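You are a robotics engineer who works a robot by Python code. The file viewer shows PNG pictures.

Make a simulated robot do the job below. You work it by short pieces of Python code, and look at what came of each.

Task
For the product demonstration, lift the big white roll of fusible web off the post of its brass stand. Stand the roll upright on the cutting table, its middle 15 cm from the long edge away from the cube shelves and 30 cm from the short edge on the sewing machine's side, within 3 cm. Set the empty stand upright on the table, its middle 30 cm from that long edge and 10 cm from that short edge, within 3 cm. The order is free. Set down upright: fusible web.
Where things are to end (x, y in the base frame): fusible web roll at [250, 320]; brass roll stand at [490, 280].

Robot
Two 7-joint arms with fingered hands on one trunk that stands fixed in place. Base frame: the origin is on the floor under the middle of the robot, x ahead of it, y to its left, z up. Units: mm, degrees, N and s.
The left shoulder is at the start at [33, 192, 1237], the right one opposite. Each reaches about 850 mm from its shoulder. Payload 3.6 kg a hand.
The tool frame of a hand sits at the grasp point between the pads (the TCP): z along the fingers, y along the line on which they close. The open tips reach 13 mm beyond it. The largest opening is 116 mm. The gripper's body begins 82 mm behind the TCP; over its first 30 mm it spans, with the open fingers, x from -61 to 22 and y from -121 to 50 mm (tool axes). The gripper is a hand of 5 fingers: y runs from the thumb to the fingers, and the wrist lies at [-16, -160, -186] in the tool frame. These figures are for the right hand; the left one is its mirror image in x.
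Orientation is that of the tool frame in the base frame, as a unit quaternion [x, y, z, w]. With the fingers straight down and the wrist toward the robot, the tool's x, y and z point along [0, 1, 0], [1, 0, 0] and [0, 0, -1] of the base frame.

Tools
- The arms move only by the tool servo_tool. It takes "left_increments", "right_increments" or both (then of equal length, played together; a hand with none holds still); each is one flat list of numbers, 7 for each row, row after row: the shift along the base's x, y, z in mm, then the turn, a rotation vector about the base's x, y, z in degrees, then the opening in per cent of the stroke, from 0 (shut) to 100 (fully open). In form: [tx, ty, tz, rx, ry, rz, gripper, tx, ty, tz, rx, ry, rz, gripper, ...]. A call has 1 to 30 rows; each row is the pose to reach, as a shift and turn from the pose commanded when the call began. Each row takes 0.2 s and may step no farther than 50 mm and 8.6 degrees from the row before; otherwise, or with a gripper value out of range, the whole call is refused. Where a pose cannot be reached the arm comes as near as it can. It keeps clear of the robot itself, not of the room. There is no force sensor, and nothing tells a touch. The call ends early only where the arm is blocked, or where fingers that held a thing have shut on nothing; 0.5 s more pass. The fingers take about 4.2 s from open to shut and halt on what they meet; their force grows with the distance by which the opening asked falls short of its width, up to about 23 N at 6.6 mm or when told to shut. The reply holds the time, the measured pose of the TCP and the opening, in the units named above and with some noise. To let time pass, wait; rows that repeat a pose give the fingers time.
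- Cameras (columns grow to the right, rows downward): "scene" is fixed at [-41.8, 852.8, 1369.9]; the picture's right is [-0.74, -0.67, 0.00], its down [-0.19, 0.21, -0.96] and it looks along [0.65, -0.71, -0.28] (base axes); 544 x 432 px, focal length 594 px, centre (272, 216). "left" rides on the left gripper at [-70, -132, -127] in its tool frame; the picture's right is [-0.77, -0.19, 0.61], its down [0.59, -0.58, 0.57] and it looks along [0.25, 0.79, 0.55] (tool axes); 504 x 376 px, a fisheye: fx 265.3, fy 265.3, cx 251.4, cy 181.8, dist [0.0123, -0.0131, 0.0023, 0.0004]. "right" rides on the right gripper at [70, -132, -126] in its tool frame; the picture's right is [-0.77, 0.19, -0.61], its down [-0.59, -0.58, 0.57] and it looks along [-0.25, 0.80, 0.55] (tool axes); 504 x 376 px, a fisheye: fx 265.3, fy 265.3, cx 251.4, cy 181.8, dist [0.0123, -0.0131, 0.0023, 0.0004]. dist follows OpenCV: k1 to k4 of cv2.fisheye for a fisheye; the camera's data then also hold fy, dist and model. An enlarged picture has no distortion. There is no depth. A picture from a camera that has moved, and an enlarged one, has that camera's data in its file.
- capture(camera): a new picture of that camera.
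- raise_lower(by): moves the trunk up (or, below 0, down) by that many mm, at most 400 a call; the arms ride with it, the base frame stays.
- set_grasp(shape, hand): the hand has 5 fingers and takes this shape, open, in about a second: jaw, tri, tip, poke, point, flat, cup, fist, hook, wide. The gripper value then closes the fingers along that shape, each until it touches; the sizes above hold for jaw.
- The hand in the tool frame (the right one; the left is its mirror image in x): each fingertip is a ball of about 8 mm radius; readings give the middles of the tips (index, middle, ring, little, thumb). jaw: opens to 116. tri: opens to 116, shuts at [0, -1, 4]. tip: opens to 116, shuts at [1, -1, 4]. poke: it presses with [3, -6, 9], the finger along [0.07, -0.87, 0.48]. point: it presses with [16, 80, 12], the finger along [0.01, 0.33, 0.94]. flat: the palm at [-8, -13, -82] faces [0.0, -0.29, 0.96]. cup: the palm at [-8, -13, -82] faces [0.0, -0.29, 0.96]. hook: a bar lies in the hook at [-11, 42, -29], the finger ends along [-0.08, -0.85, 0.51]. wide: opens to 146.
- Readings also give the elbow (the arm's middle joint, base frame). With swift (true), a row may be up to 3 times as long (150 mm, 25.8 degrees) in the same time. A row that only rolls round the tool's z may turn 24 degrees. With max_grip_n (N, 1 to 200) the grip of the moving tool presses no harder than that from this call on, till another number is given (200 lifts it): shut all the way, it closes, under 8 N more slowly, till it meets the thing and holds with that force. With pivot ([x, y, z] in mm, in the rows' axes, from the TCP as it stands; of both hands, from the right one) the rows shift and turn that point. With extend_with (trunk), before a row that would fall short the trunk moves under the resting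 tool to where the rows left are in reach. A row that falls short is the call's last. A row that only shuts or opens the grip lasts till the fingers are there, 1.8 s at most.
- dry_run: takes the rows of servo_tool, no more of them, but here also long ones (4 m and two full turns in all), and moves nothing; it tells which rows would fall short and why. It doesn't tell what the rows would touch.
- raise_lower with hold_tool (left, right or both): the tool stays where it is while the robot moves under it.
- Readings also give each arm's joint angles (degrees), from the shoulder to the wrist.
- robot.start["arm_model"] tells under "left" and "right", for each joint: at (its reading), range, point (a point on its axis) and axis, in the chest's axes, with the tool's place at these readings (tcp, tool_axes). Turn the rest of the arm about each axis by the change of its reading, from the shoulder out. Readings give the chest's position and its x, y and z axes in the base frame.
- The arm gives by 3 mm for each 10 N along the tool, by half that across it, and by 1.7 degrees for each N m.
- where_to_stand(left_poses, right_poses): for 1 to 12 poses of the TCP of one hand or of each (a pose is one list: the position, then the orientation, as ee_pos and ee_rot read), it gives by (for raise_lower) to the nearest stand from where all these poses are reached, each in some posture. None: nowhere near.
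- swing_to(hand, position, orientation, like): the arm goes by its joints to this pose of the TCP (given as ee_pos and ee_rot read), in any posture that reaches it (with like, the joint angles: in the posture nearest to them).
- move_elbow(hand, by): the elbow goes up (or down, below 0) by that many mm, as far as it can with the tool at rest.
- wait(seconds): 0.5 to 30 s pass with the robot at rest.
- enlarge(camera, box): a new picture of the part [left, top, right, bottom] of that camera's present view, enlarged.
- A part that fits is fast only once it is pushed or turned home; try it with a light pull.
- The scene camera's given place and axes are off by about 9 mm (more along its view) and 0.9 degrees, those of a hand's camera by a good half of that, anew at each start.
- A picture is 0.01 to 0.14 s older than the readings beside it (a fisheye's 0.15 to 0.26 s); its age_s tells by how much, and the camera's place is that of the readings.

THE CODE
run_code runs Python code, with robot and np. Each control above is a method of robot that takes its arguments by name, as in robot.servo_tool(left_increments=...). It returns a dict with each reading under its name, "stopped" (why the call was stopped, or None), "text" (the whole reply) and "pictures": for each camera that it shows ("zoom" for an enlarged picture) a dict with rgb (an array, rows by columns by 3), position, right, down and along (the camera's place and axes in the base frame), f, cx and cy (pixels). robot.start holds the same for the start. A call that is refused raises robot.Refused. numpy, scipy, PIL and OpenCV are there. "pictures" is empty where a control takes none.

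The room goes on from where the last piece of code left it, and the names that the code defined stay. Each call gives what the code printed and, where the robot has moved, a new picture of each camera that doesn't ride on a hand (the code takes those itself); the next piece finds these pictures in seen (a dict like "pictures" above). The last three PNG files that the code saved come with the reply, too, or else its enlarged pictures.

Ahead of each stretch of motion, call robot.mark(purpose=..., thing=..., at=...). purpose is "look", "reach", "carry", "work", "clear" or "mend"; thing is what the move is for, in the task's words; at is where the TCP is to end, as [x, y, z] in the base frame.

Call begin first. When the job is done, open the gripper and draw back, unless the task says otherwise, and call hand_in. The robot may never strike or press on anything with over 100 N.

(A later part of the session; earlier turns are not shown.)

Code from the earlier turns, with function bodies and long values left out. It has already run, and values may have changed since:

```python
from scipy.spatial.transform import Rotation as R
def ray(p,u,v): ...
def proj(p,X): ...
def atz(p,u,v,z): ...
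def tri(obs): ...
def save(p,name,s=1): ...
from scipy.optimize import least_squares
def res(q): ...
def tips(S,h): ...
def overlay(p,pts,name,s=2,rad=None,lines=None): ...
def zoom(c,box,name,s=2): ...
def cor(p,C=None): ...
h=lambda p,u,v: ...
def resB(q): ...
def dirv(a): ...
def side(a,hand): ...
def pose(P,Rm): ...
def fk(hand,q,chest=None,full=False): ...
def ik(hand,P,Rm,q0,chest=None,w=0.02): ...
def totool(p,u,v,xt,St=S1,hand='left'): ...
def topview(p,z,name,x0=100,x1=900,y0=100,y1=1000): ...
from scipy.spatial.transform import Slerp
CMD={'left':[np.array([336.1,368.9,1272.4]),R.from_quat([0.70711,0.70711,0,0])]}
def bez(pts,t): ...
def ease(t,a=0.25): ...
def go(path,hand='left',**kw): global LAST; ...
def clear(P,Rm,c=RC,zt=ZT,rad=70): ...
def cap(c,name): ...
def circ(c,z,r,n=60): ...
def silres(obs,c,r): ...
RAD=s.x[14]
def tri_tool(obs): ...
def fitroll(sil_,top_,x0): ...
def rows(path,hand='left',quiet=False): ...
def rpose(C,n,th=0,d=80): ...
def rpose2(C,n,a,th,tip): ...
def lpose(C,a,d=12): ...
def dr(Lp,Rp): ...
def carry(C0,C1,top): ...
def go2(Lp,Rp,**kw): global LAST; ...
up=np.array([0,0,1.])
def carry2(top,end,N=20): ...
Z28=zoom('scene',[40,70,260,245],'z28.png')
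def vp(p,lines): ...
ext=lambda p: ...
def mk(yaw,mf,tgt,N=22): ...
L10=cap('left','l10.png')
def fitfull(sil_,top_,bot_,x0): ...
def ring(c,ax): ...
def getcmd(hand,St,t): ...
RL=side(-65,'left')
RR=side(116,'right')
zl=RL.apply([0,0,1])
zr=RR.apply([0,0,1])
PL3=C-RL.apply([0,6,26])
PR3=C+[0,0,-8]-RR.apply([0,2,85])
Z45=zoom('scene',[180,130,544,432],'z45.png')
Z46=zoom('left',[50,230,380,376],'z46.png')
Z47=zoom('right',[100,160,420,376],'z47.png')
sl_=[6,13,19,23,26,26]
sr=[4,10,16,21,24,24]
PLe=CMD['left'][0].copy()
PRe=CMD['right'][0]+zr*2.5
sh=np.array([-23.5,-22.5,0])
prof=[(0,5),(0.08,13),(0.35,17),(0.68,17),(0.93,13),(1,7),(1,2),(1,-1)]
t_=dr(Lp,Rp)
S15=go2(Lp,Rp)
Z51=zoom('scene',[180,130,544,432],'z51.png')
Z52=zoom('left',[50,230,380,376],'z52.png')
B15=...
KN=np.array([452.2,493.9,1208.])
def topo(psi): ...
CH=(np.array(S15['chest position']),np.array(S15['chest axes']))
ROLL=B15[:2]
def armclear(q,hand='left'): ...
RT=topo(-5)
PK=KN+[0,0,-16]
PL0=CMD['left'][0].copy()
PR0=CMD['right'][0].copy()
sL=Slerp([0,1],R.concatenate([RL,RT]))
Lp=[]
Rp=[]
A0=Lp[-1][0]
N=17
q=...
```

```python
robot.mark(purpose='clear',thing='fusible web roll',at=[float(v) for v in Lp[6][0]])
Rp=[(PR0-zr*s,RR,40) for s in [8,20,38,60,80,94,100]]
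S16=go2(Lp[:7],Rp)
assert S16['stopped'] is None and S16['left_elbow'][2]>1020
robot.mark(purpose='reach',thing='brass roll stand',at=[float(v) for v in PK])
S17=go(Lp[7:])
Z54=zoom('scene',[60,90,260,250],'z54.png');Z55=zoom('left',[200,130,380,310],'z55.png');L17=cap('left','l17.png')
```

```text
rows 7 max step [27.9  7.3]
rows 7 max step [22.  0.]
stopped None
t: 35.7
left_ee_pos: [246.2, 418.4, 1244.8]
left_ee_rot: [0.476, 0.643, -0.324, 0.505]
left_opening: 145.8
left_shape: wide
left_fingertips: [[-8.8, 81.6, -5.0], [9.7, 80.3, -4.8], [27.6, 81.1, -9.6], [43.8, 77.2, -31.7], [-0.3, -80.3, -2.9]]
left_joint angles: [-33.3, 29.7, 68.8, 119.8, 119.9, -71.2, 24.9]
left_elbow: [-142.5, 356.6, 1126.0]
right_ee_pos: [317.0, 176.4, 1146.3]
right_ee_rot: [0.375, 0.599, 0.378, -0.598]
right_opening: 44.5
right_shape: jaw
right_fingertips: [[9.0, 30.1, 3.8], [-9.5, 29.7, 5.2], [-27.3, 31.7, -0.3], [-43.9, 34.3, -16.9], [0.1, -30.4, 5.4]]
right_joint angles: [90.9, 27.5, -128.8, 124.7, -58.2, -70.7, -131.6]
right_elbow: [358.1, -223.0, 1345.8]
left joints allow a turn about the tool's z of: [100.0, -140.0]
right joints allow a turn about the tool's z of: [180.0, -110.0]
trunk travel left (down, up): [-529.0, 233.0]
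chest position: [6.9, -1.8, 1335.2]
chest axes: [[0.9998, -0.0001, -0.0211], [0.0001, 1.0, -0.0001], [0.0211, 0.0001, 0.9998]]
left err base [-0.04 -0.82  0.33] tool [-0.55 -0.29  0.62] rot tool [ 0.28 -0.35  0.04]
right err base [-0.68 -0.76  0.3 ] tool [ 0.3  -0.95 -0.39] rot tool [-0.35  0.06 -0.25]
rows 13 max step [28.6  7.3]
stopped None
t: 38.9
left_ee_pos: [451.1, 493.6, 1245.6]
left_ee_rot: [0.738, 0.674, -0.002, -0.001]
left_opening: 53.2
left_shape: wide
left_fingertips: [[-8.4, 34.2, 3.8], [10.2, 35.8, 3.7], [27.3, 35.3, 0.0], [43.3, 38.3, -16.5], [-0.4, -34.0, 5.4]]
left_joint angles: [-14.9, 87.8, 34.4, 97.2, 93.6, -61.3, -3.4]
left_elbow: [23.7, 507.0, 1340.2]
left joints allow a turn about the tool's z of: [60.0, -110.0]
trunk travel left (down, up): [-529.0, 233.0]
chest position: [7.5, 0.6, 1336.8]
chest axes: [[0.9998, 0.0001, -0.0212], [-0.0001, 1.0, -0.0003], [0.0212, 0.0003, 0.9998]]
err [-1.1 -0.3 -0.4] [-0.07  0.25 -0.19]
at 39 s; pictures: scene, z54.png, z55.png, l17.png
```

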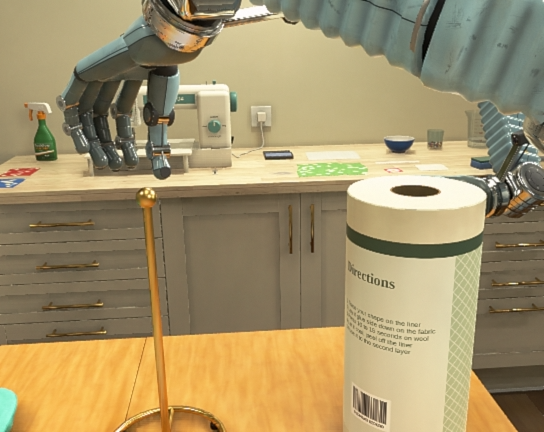

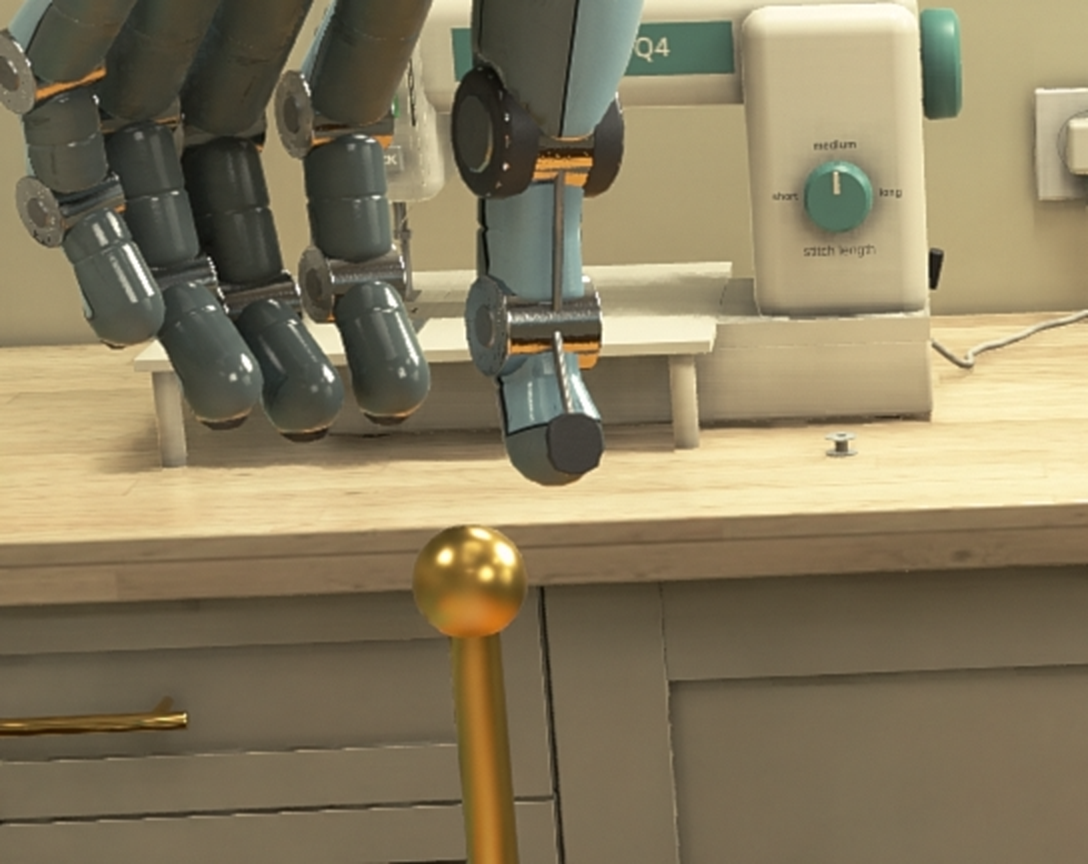

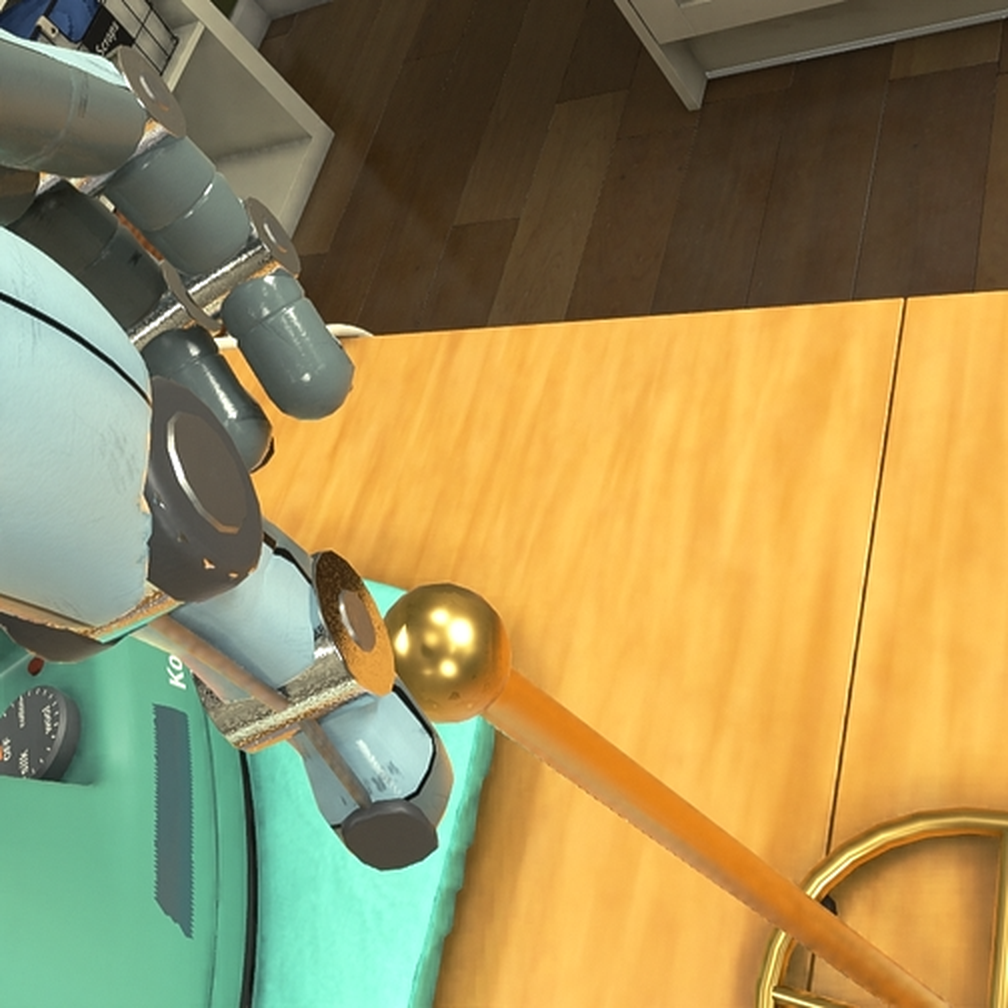

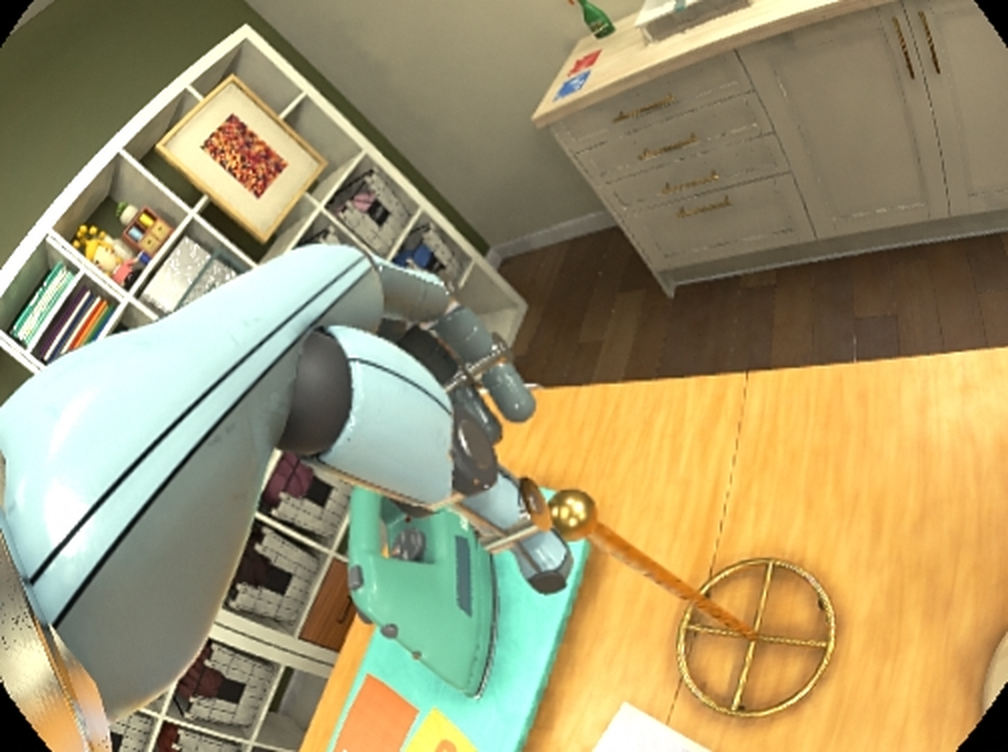

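```python
K,e=tri([(cor(Z54),469.5/2,581/2),(cor(Z55),447/2,653/2)]);print('knob',K,e,R.from_quat(S17['left_ee_rot']).inv().apply(K-S17['left_ee_pos']))
print('index',tri([(cor(Z54),391/2,383/2),(cor(Z55),311/2,377/2)]),tips(S17,'left')[0])
print('hub',atz(cor(L17),754/2,636/2,912))
Z56=zoom('scene',[220,160,544,432],'z56.png');Z57=zoom('right',[60,160,420,376],'z57.png')
```

```text
knob [ 451.74  492.91 1207.12] [np.float64(1.2962540266781208), np.float64(1.2962540266777922)] [-0.57  0.86 38.48]
index (array([ 487.1 ,  482.14, 1239.89]), [np.float64(0.7417405130826072), np.float64(0.7417405130823318)]) [ 484.38  482.14 1241.67]
hub [450.88 492.52 912.  ]
at 39 s; pictures: z56.png, z57.png
```

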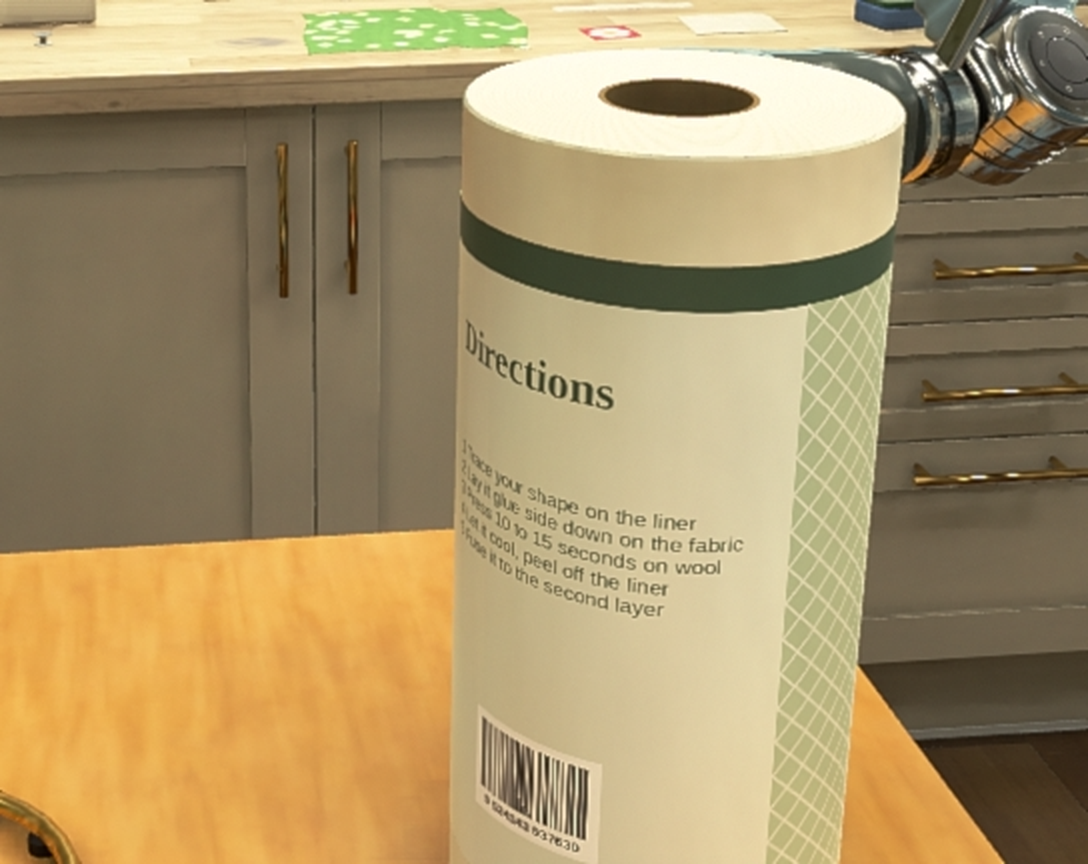

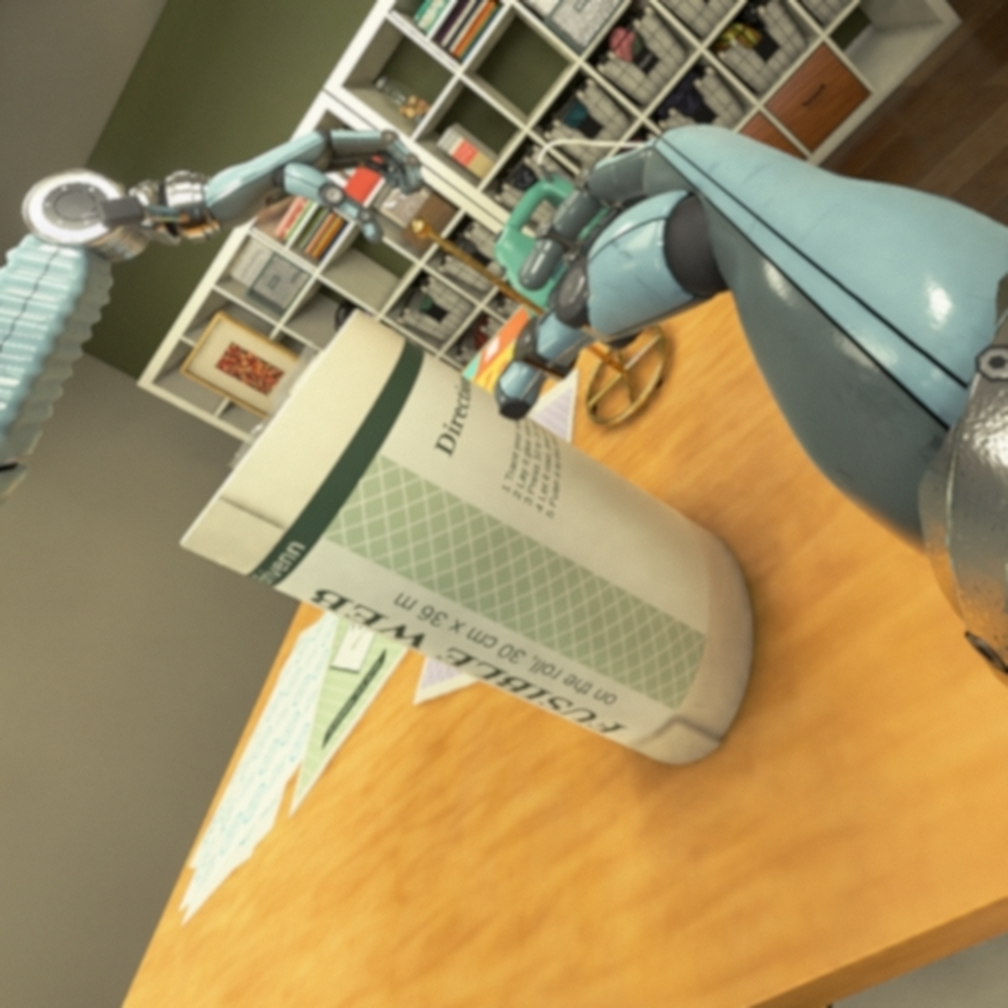

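```python
print('roll',atz(cor(Z56),680/2,97/2,1210.3),least_squares(lambda q:silres([h(Z56,463,100),h(Z56,453,535),h(Z56,448,850),h(Z56,905,112),h(Z56,893,250),h(Z56,856,665)],q,RAD),[243,313]).x)
Pa=CMD['left'][0].copy();PK=np.array([452,493.3,1194])
path=[(Pa+(PK-Pa)*k,RT,g) for k,g in [(0.18,34),(0.52,30),(0.85,26),(1,23),(1,0)]]
robot.mark(purpose='reach',thing='brass roll stand',at=[float(v) for v in PK])
S18=go(path)
Z58=zoom('scene',[60,110,260,270],'z58.png');Z59=zoom('left',[180,120,340,280],'z59.png');L18=cap('left','l18.png')
```

```text
roll [ 240.81  313.21 1210.3 ] [240.2  315.91]
rows 5 max step [17.7  0. ]
stopped None
t: 42.1
left_ee_pos: [452.9, 493.9, 1193.9]
left_ee_rot: [0.739, 0.674, 0.0, 0.001]
left_opening: 6.1
left_shape: wide
left_fingertips: [[-8.7, 3.7, 3.9], [9.9, 7.1, 4.8], [26.7, 1.5, -0.6], [44.9, 4.0, -17.5], [0.1, -11.5, 1.9]]
left_joint angles: [-15.9, 83.2, 29.6, 99.7, 89.3, -55.9, -3.7]
left_elbow: [14.1, 503.9, 1312.5]
left joints allow a turn about the tool's z of: [60.0, -110.0]
trunk travel left (down, up): [-529.0, 233.0]
chest position: [7.3, 0.6, 1336.8]
chest axes: [[0.9998, -0.0001, -0.021], [0.0001, 1.0, -0.0003], [0.021, 0.0003, 0.9998]]
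err [ 0.9  0.6 -0.1] [-0.08 -0.08 -0.27]
at 42 s; pictures: scene, z58.png, z59.png, l18.png
```

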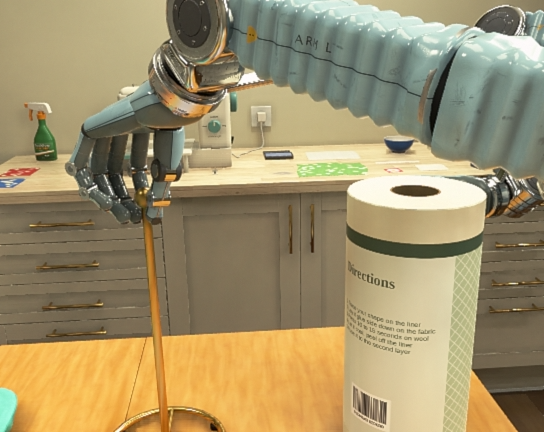

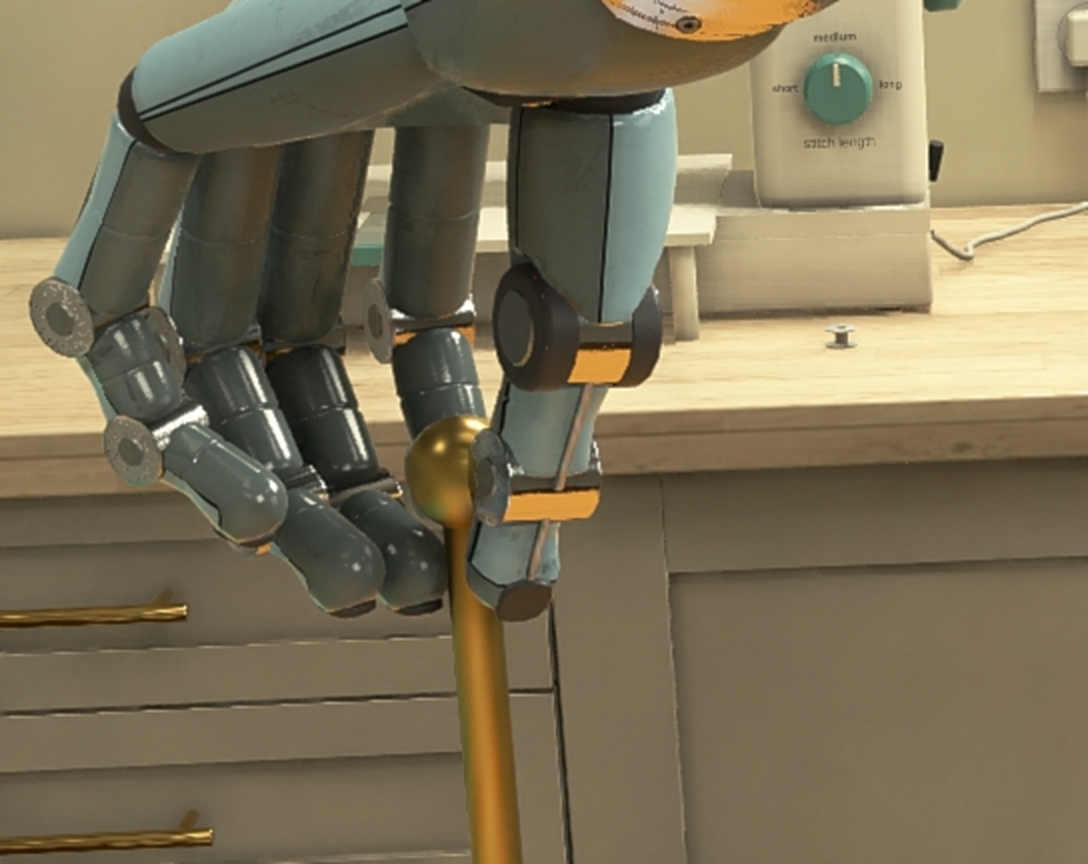

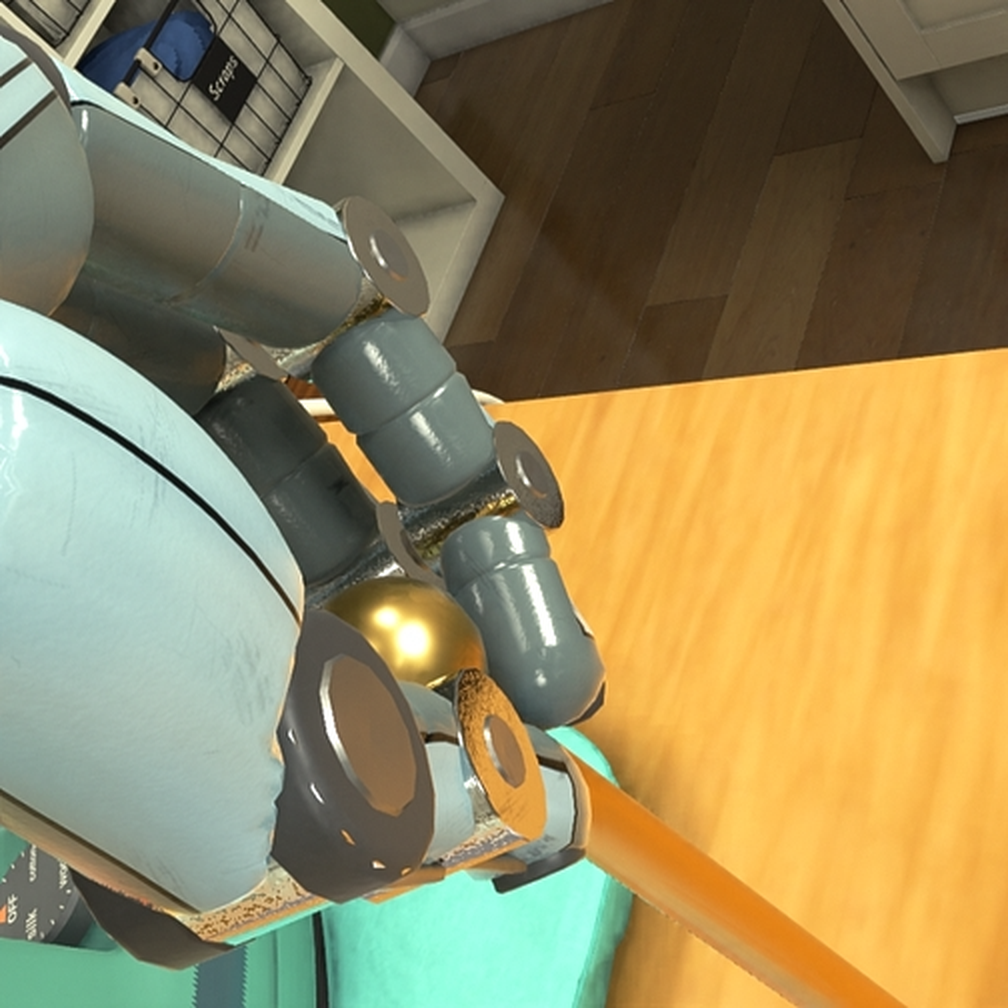

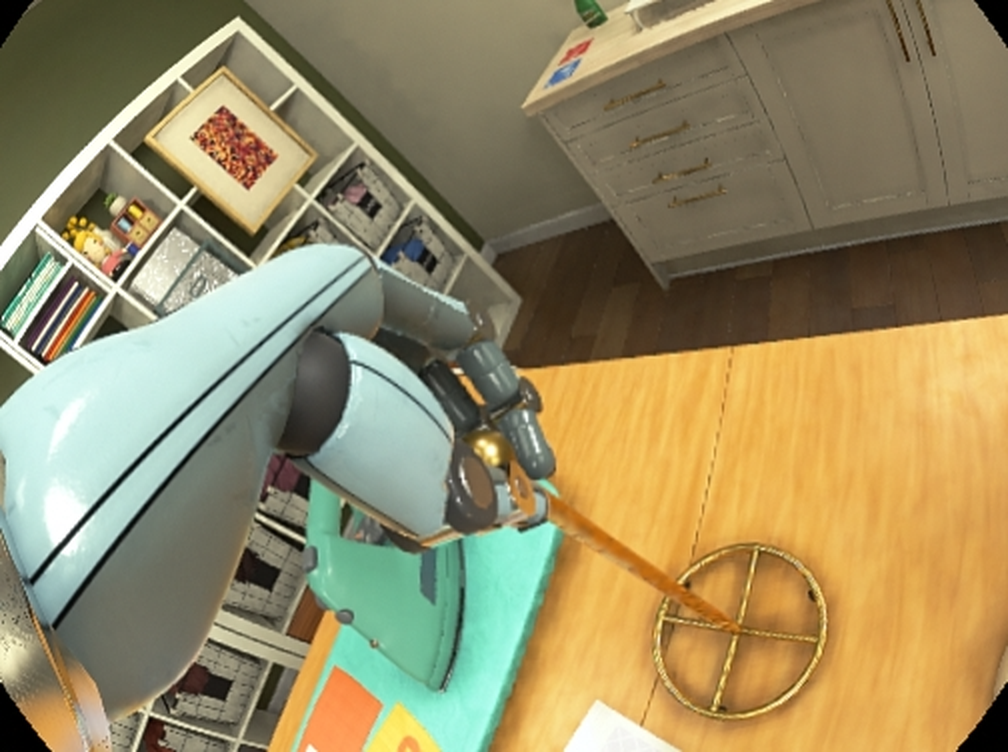

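```python
PT=np.array([490.5,282,1194.]);D=PT-PK
prof=[(0,8),(0.01,22),(0.05,33),(0.12,38)]
rest=[(0.2,40),(0.33,41),(0.47,41),(0.61,40),(0.75,37),(0.87,31),(0.95,23),(0.99,16),(1,12)]
mkp=lambda pr:[(PK+D*k+up*z,topo(-5-15*k),0) for k,z in pr]
print(robot.dry_run(left_increments=rows(mkp(prof+rest+[(1,-2)])))['text'])
robot.mark(purpose='carry',thing='brass roll stand',at=[float(v) for v in PT])
S19=go(mkp(prof))
Z60=zoom('left',[180,120,340,280],'z60.png');L19=cap('left','l19.png');R19=cap('right','r19.png')
```

```text
rows 14 max step [30.2  2.1]
every row is in reach
left fingertips at the last pose, as now bent (base frame): [[491.0, 273.0, 1188.0], [500.0, 289.0, 1188.0], [501.0, 307.0, 1193.0], [509.0, 322.0, 1209.0], [479.0, 286.0, 1190.0]]
rows 4 max step [15.8  1.1]
stopped None
t: 43.4
left_ee_pos: [456.5, 468.7, 1230.3]
left_ee_rot: [0.75, 0.662, -0.005, 0.0]
left_opening: 6.6
left_shape: wide
left_fingertips: [[-8.7, 3.2, 3.8], [10.9, 6.4, 5.4], [26.7, 1.5, -0.6], [44.9, 4.0, -17.5], [0.6, -11.1, 2.0]]
left_joint angles: [-15.0, 88.0, 31.8, 101.1, 92.9, -58.5, -0.8]
left_elbow: [22.2, 508.5, 1338.5]
left joints allow a turn about the tool's z of: [70.0, -110.0]
trunk travel left (down, up): [-529.0, 233.0]
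chest position: [5.8, 0.9, 1336.1]
chest axes: [[0.9998, -0.0001, -0.0216], [0.0001, 1.0, -0.0005], [0.0216, 0.0005, 0.9998]]
err [-0.12  0.76 -1.7 ] [-0.38  0.43 -0.33]
at 43 s; pictures: scene, z60.png, l19.png, r19.png
```

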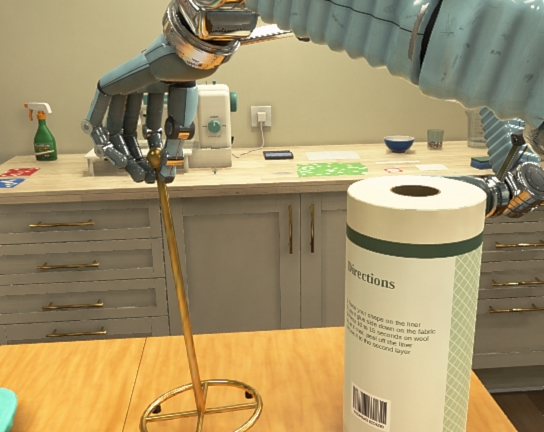

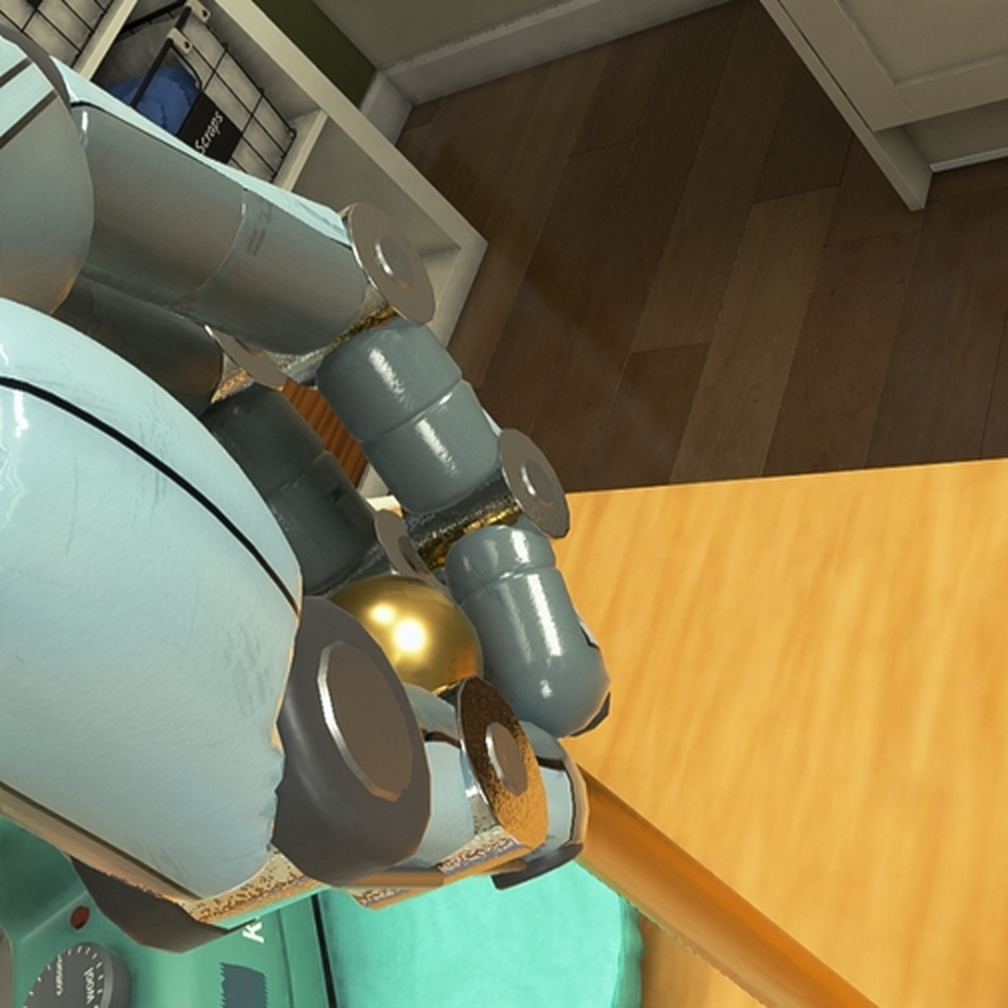

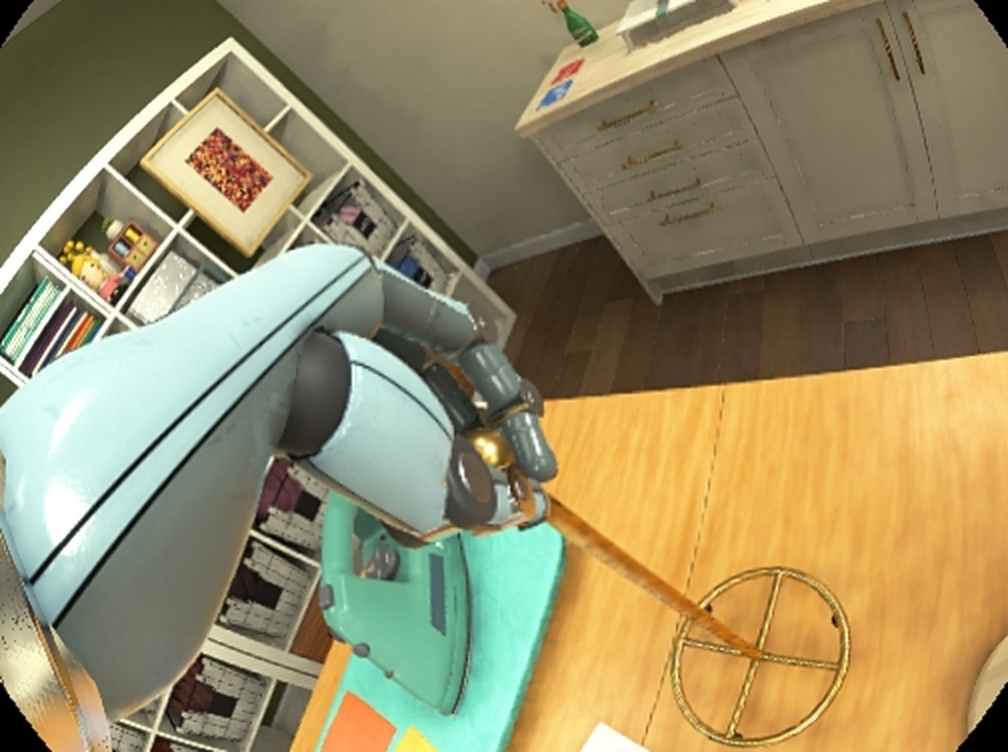

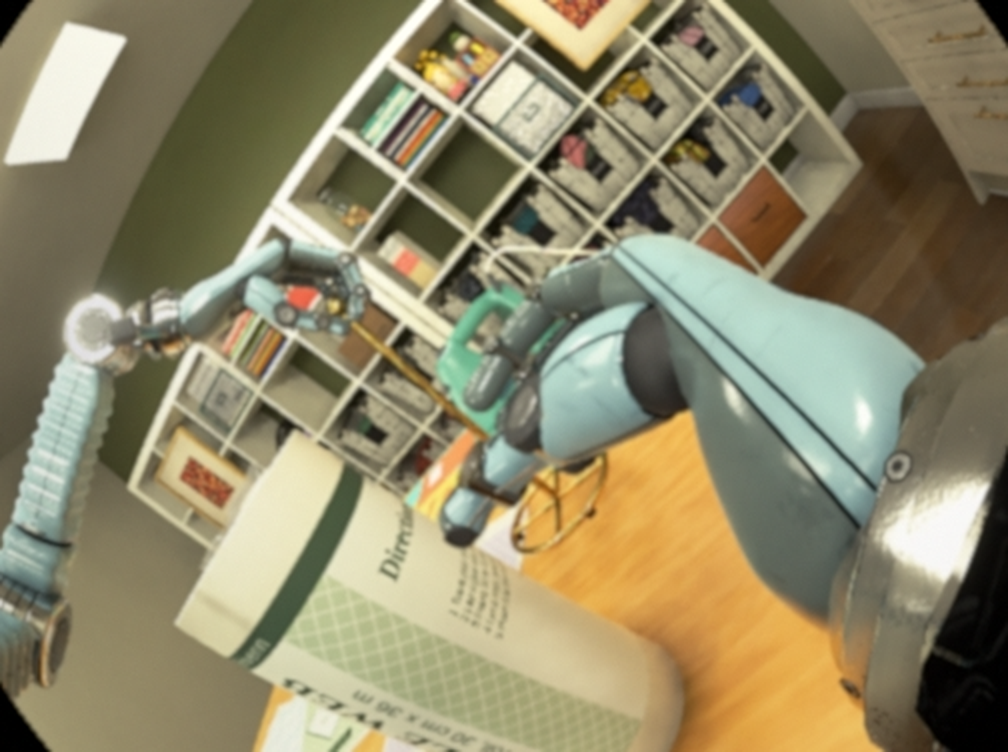

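```python
Z61=zoom('scene',[20,130,400,432],'z61.png')
p=seen['scene'];p['cam']='scene';SC19=p
HUB,e=tri([(cor(SC19),201,411.5),(cor(L19),759/2,656/2)]);print(HUB,e)
KNB,e=tri([(cor(SC19),157,157.5),(cor(Z60),396/2,668/2)]);print(KNB,e)
v=KNB-HUB;print(np.linalg.norm(v),np.degrees(np.arctan(v[:2]/v[2])))
print(np.cross(ray(cor(SC19),157,157.5),ray(cor(SC19),201,411.5))@v,tri([(cor(SC19),201,411.5),(R19,557/2,497/2)]))
```

```text
[425.56 464.28 946.99] [np.float64(2.4837703231475095), np.float64(2.4837703231474464)]
[ 458.98  470.23 1245.09] [np.float64(0.4833147746847692), np.float64(0.4833147746849208)]
300.01888516770947 [6.4  1.14]
-1.0273390582183295 (array([422.46, 468.05, 955.31]), [np.float64(5.819712762009954), np.float64(5.819712762010122)])
at 43 s; pictures: z61.png
```

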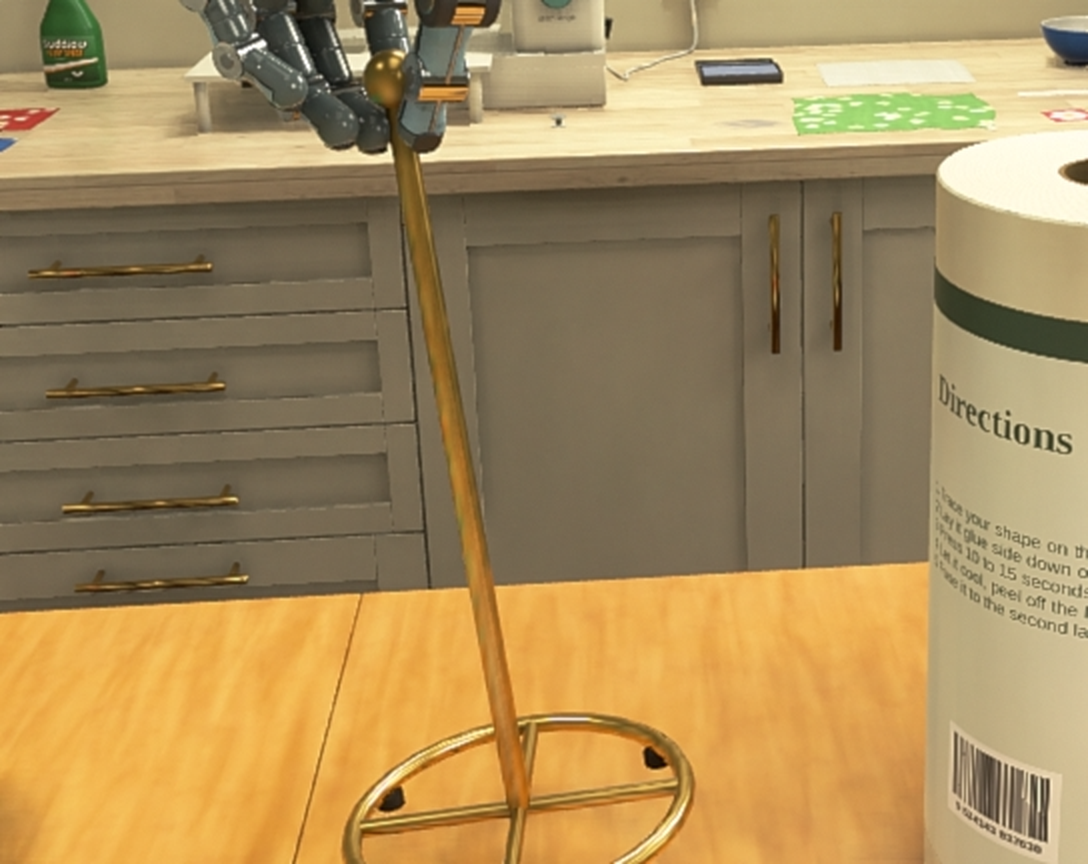

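```python
ROLL=np.array([241,314.5])
vn=v/np.linalg.norm(v);rv=np.cross(vn,up)*1.12
Pc,Rc=CMD['left'];path=[]
q=np.array(S19['left_joint angles']);mn=[]
for k,z in rest:
    kk=(k-0.12)/0.88
    Rm=R.from_euler('z',-18*kk,degrees=True)*R.from_rotvec(rv*min(1,kk*1.3))*Rc
    path.append((PK+D*k+up*z,Rm,0));q,e=ik('left',path[-1][0],Rm,q,CH);mn.append(armclear(q)[0]);print(q.round(),*armclear(q))
t=robot.dry_run(left_increments=rows(path))['text'];print(t)
assert t.startswith('every row') and min(mn)>40
S20=go(path)
L20=cap('left','l20.png');Z62=zoom('scene',[100,130,460,416],'z62.png');Z63=zoom('left',[300,230,450,376],'z63.png')
```

```text
[ -9.  84.  30. 104.  89. -61.   0.] 131 [  29.  503. 1319.]
[ -7.  84.  28. 107.  88. -61.   2.] 127 [  34.  503. 1314.]
[ -5.  84.  25. 111.  87. -58.   4.] 125 [  40.  502. 1314.]
[ -3.  84.  21. 114.  86. -55.   6.] 119 [  46.  502. 1316.]
[  0.  85.  16. 117.  84. -52.   8.] 111 [  54.  502. 1320.]
[  4.  86.  10. 118.  83. -49.  10.] 104 [  63.  501. 1325.]
[  8.  86.   4. 119.  81. -47.  11.] 97 [  72.  500. 1325.]
[ 10.  86.   2. 120.  80. -47.  11.] 91 [  77.  500. 1322.]
[ 10.  86.   1. 120.  80. -46.  12.] 88 [  78.  499. 1321.]
rows 9 max step [30.2  3.2]
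every row is in reach
left fingertips at the last pose, as now bent (base frame): [[490.0, 273.0, 1202.0], [501.0, 289.0, 1202.0], [502.0, 306.0, 1208.0], [510.0, 320.0, 1225.0], [481.0, 286.0, 1203.0]]
rows 9 max step [30.2  3.2]
stopped None
t: 45.7
left_ee_pos: [490.9, 281.8, 1205.6]
left_ee_rot: [0.842, 0.536, 0.044, 0.04]
left_opening: 9.0
left_shape: wide
left_fingertips: [[-8.7, 3.2, 3.8], [10.9, 6.4, 5.4], [26.7, 1.5, -0.6], [44.9, 4.0, -17.5], [0.6, -11.1, 2.0]]
left_joint angles: [11.6, 93.3, -4.9, 120.3, 83.0, -39.0, 13.3]
left_elbow: [77.1, 501.0, 1359.4]
left joints allow a turn about the tool's z of: [0.0, 0.0]
trunk travel left (down, up): [-529.0, 233.0]
chest position: [6.0, 0.8, 1336.5]
chest axes: [[0.9998, 0.0, -0.0217], [-0.0001, 1.0, -0.0005], [0.0217, 0.0005, 0.9998]]
err [ 0.4 -0.2 -0.4] [-0.13  0.47 -0.25]
at 46 s; pictures: scene, l20.png, z62.png, z63.png
```

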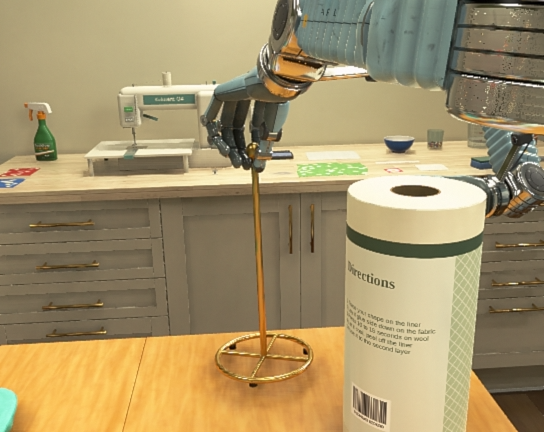

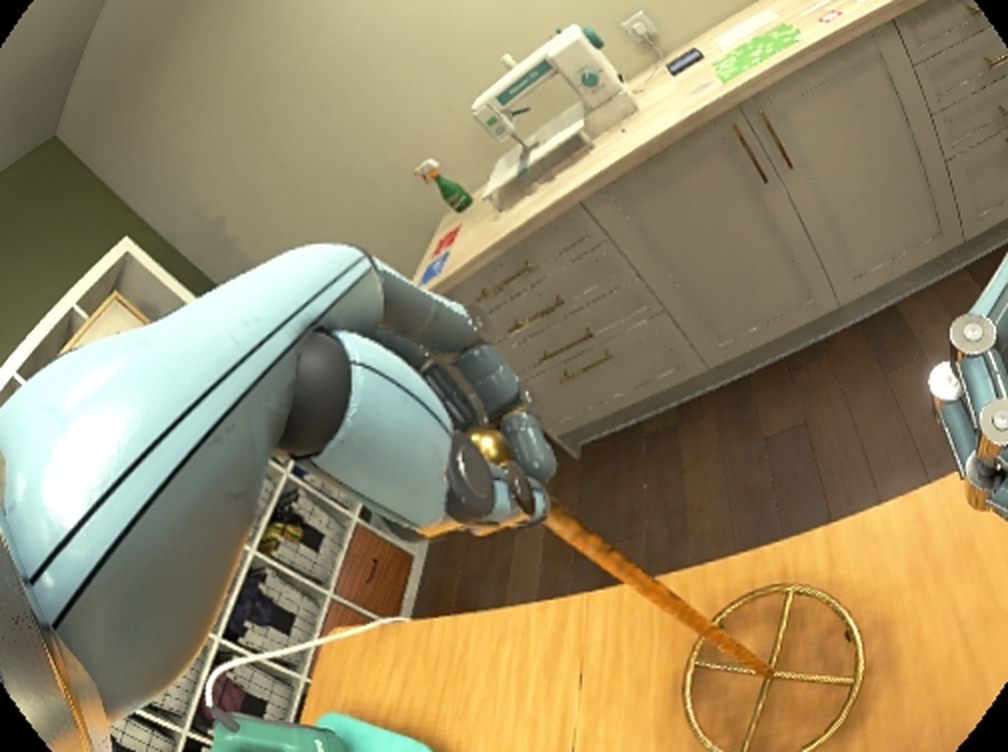

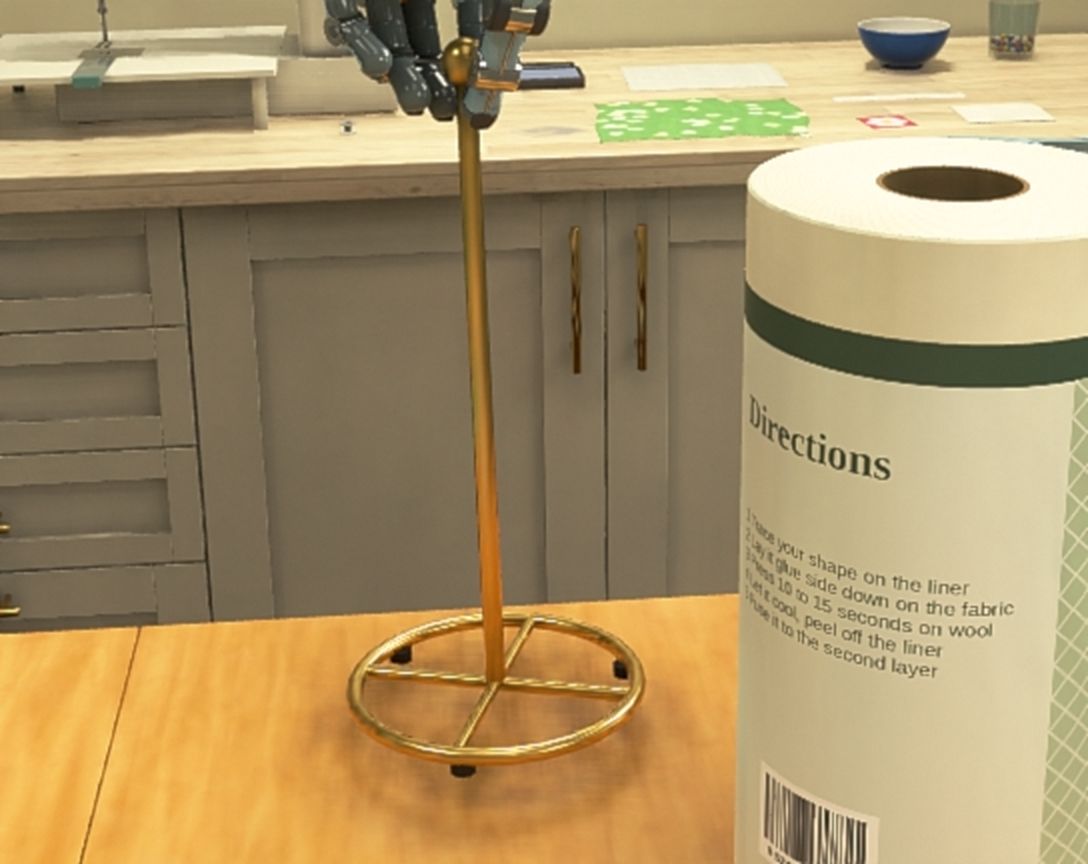

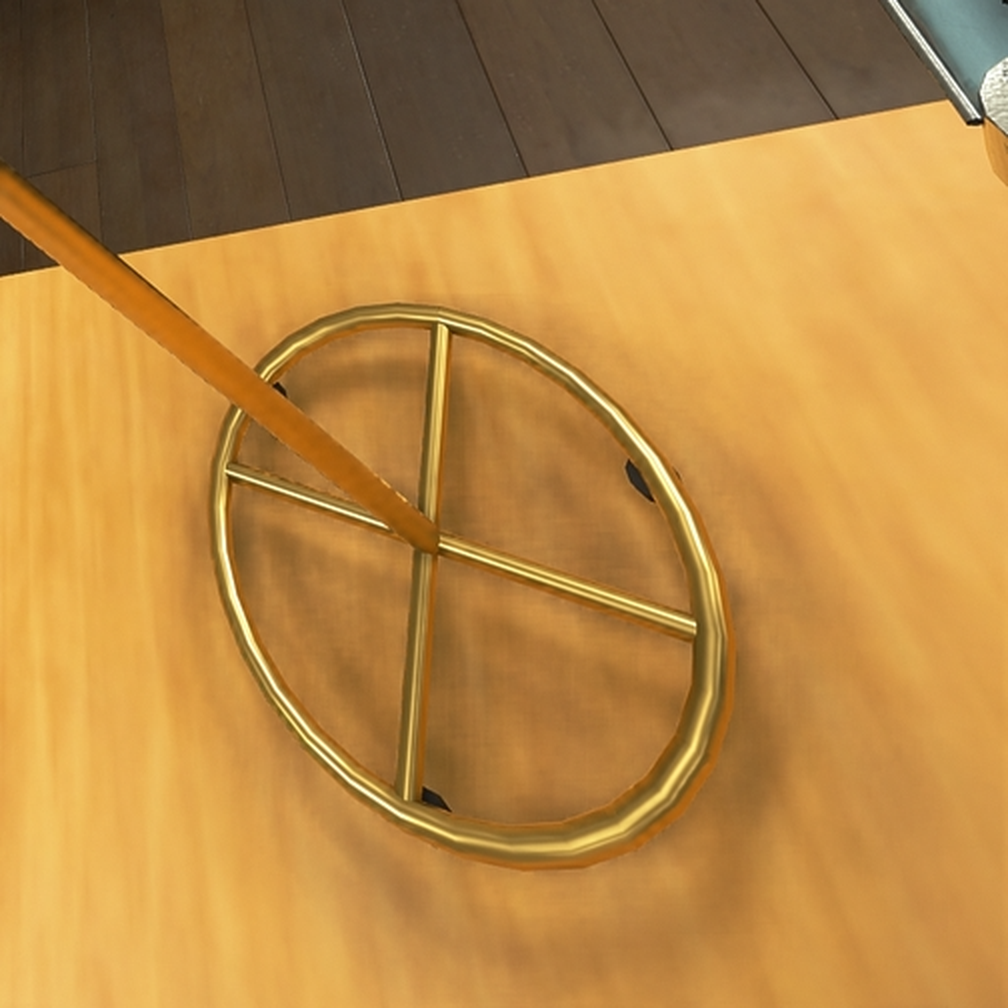

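```python
HUB,e=tri([(cor(Z62),495/2,682/2),(cor(Z63),427/2,541/2)]);print(HUB,e)
KNB,e=tri([(cor(Z62),464/2,61/2),(cor(L20),485/2,450/2)]);print(KNB,e)
v=KNB-HUB;print(np.linalg.norm(v),np.degrees(np.arctan(v[:2]/v[2])))
print([atz(cor(Z63),u/2,w/2,900)@[1,-1,0] for u,w in [(5,277),(530,177),(940,101)]])
```

```text
[479.32 290.02 921.05] [np.float64(0.20754264133990685), np.float64(0.2075426413397199)]
[ 495.8   280.88 1219.67] [np.float64(0.1242802866190784), np.float64(0.12428028661892639)]
299.2069851512688 [ 3.16 -1.75]
[np.float64(353.8041602099663), np.float64(356.2214456726066), np.float64(356.468418500874)]
at 46 s; pictures: none, as the robot has not moved
```

```python
vn=v/np.linalg.norm(v);rv=np.cross(vn,up)*1.2
Pc,Rc=CMD['left']
path=[(Pc+np.array([-3,0.5,0])*k+up*z,R.from_rotvec(rv*k)*Rc,0) for k,z in [(0.25,-1.5),(0.65,-4.5),(0.92,-8),(1,-11),(1,-13)]]
t=robot.dry_run(left_increments=rows(path))['text'];print(t);assert t.startswith('every row')
robot.mark(purpose='carry',thing='brass roll stand',at=[float(x) for x in path[-1][0]])
S21=go(path)
L21=cap('left','l21.png');Z64=zoom('scene',[100,130,460,416],'z64.png');Z65=zoom('left',[300,230,450,376],'z65.png')
```

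```text
rows 5 max step [3.6 1.7]
every row is in reach
left fingertips at the last pose, as now bent (base frame): [[487.0, 274.0, 1190.0], [498.0, 289.0, 1190.0], [499.0, 306.0, 1195.0], [506.0, 321.0, 1212.0], [478.0, 287.0, 1189.0]]
rows 5 max step [3.6 1.7]
stopped None
t: 47.1
left_ee_pos: [487.5, 282.5, 1195.4]
left_ee_rot: [0.839, 0.535, 0.064, 0.071]
left_opening: 5.2
left_shape: wide
left_fingertips: [[-7.3, -1.4, 2.1], [10.3, 9.0, 5.8], [26.7, 1.5, -0.6], [44.9, 4.0, -17.5], [-0.4, -7.4, 0.2]]
left_joint angles: [1.9, 92.3, 0.4, 122.0, 78.3, -31.8, 14.6]
left_elbow: [58.8, 502.2, 1347.7]
left joints allow a turn about the tool's z of: [0.0, 0.0]
trunk travel left (down, up): [-529.0, 233.0]
chest position: [5.4, 0.6, 1336.6]
chest axes: [[0.9998, 0.0002, -0.0212], [-0.0002, 1.0, -0.0003], [0.0212, 0.0003, 0.9998]]
err [0.  0.  2.4] [ 0.21  0.39 -0.24]
at 47 s; pictures: scene, l21.png, z64.png, z65.png
```

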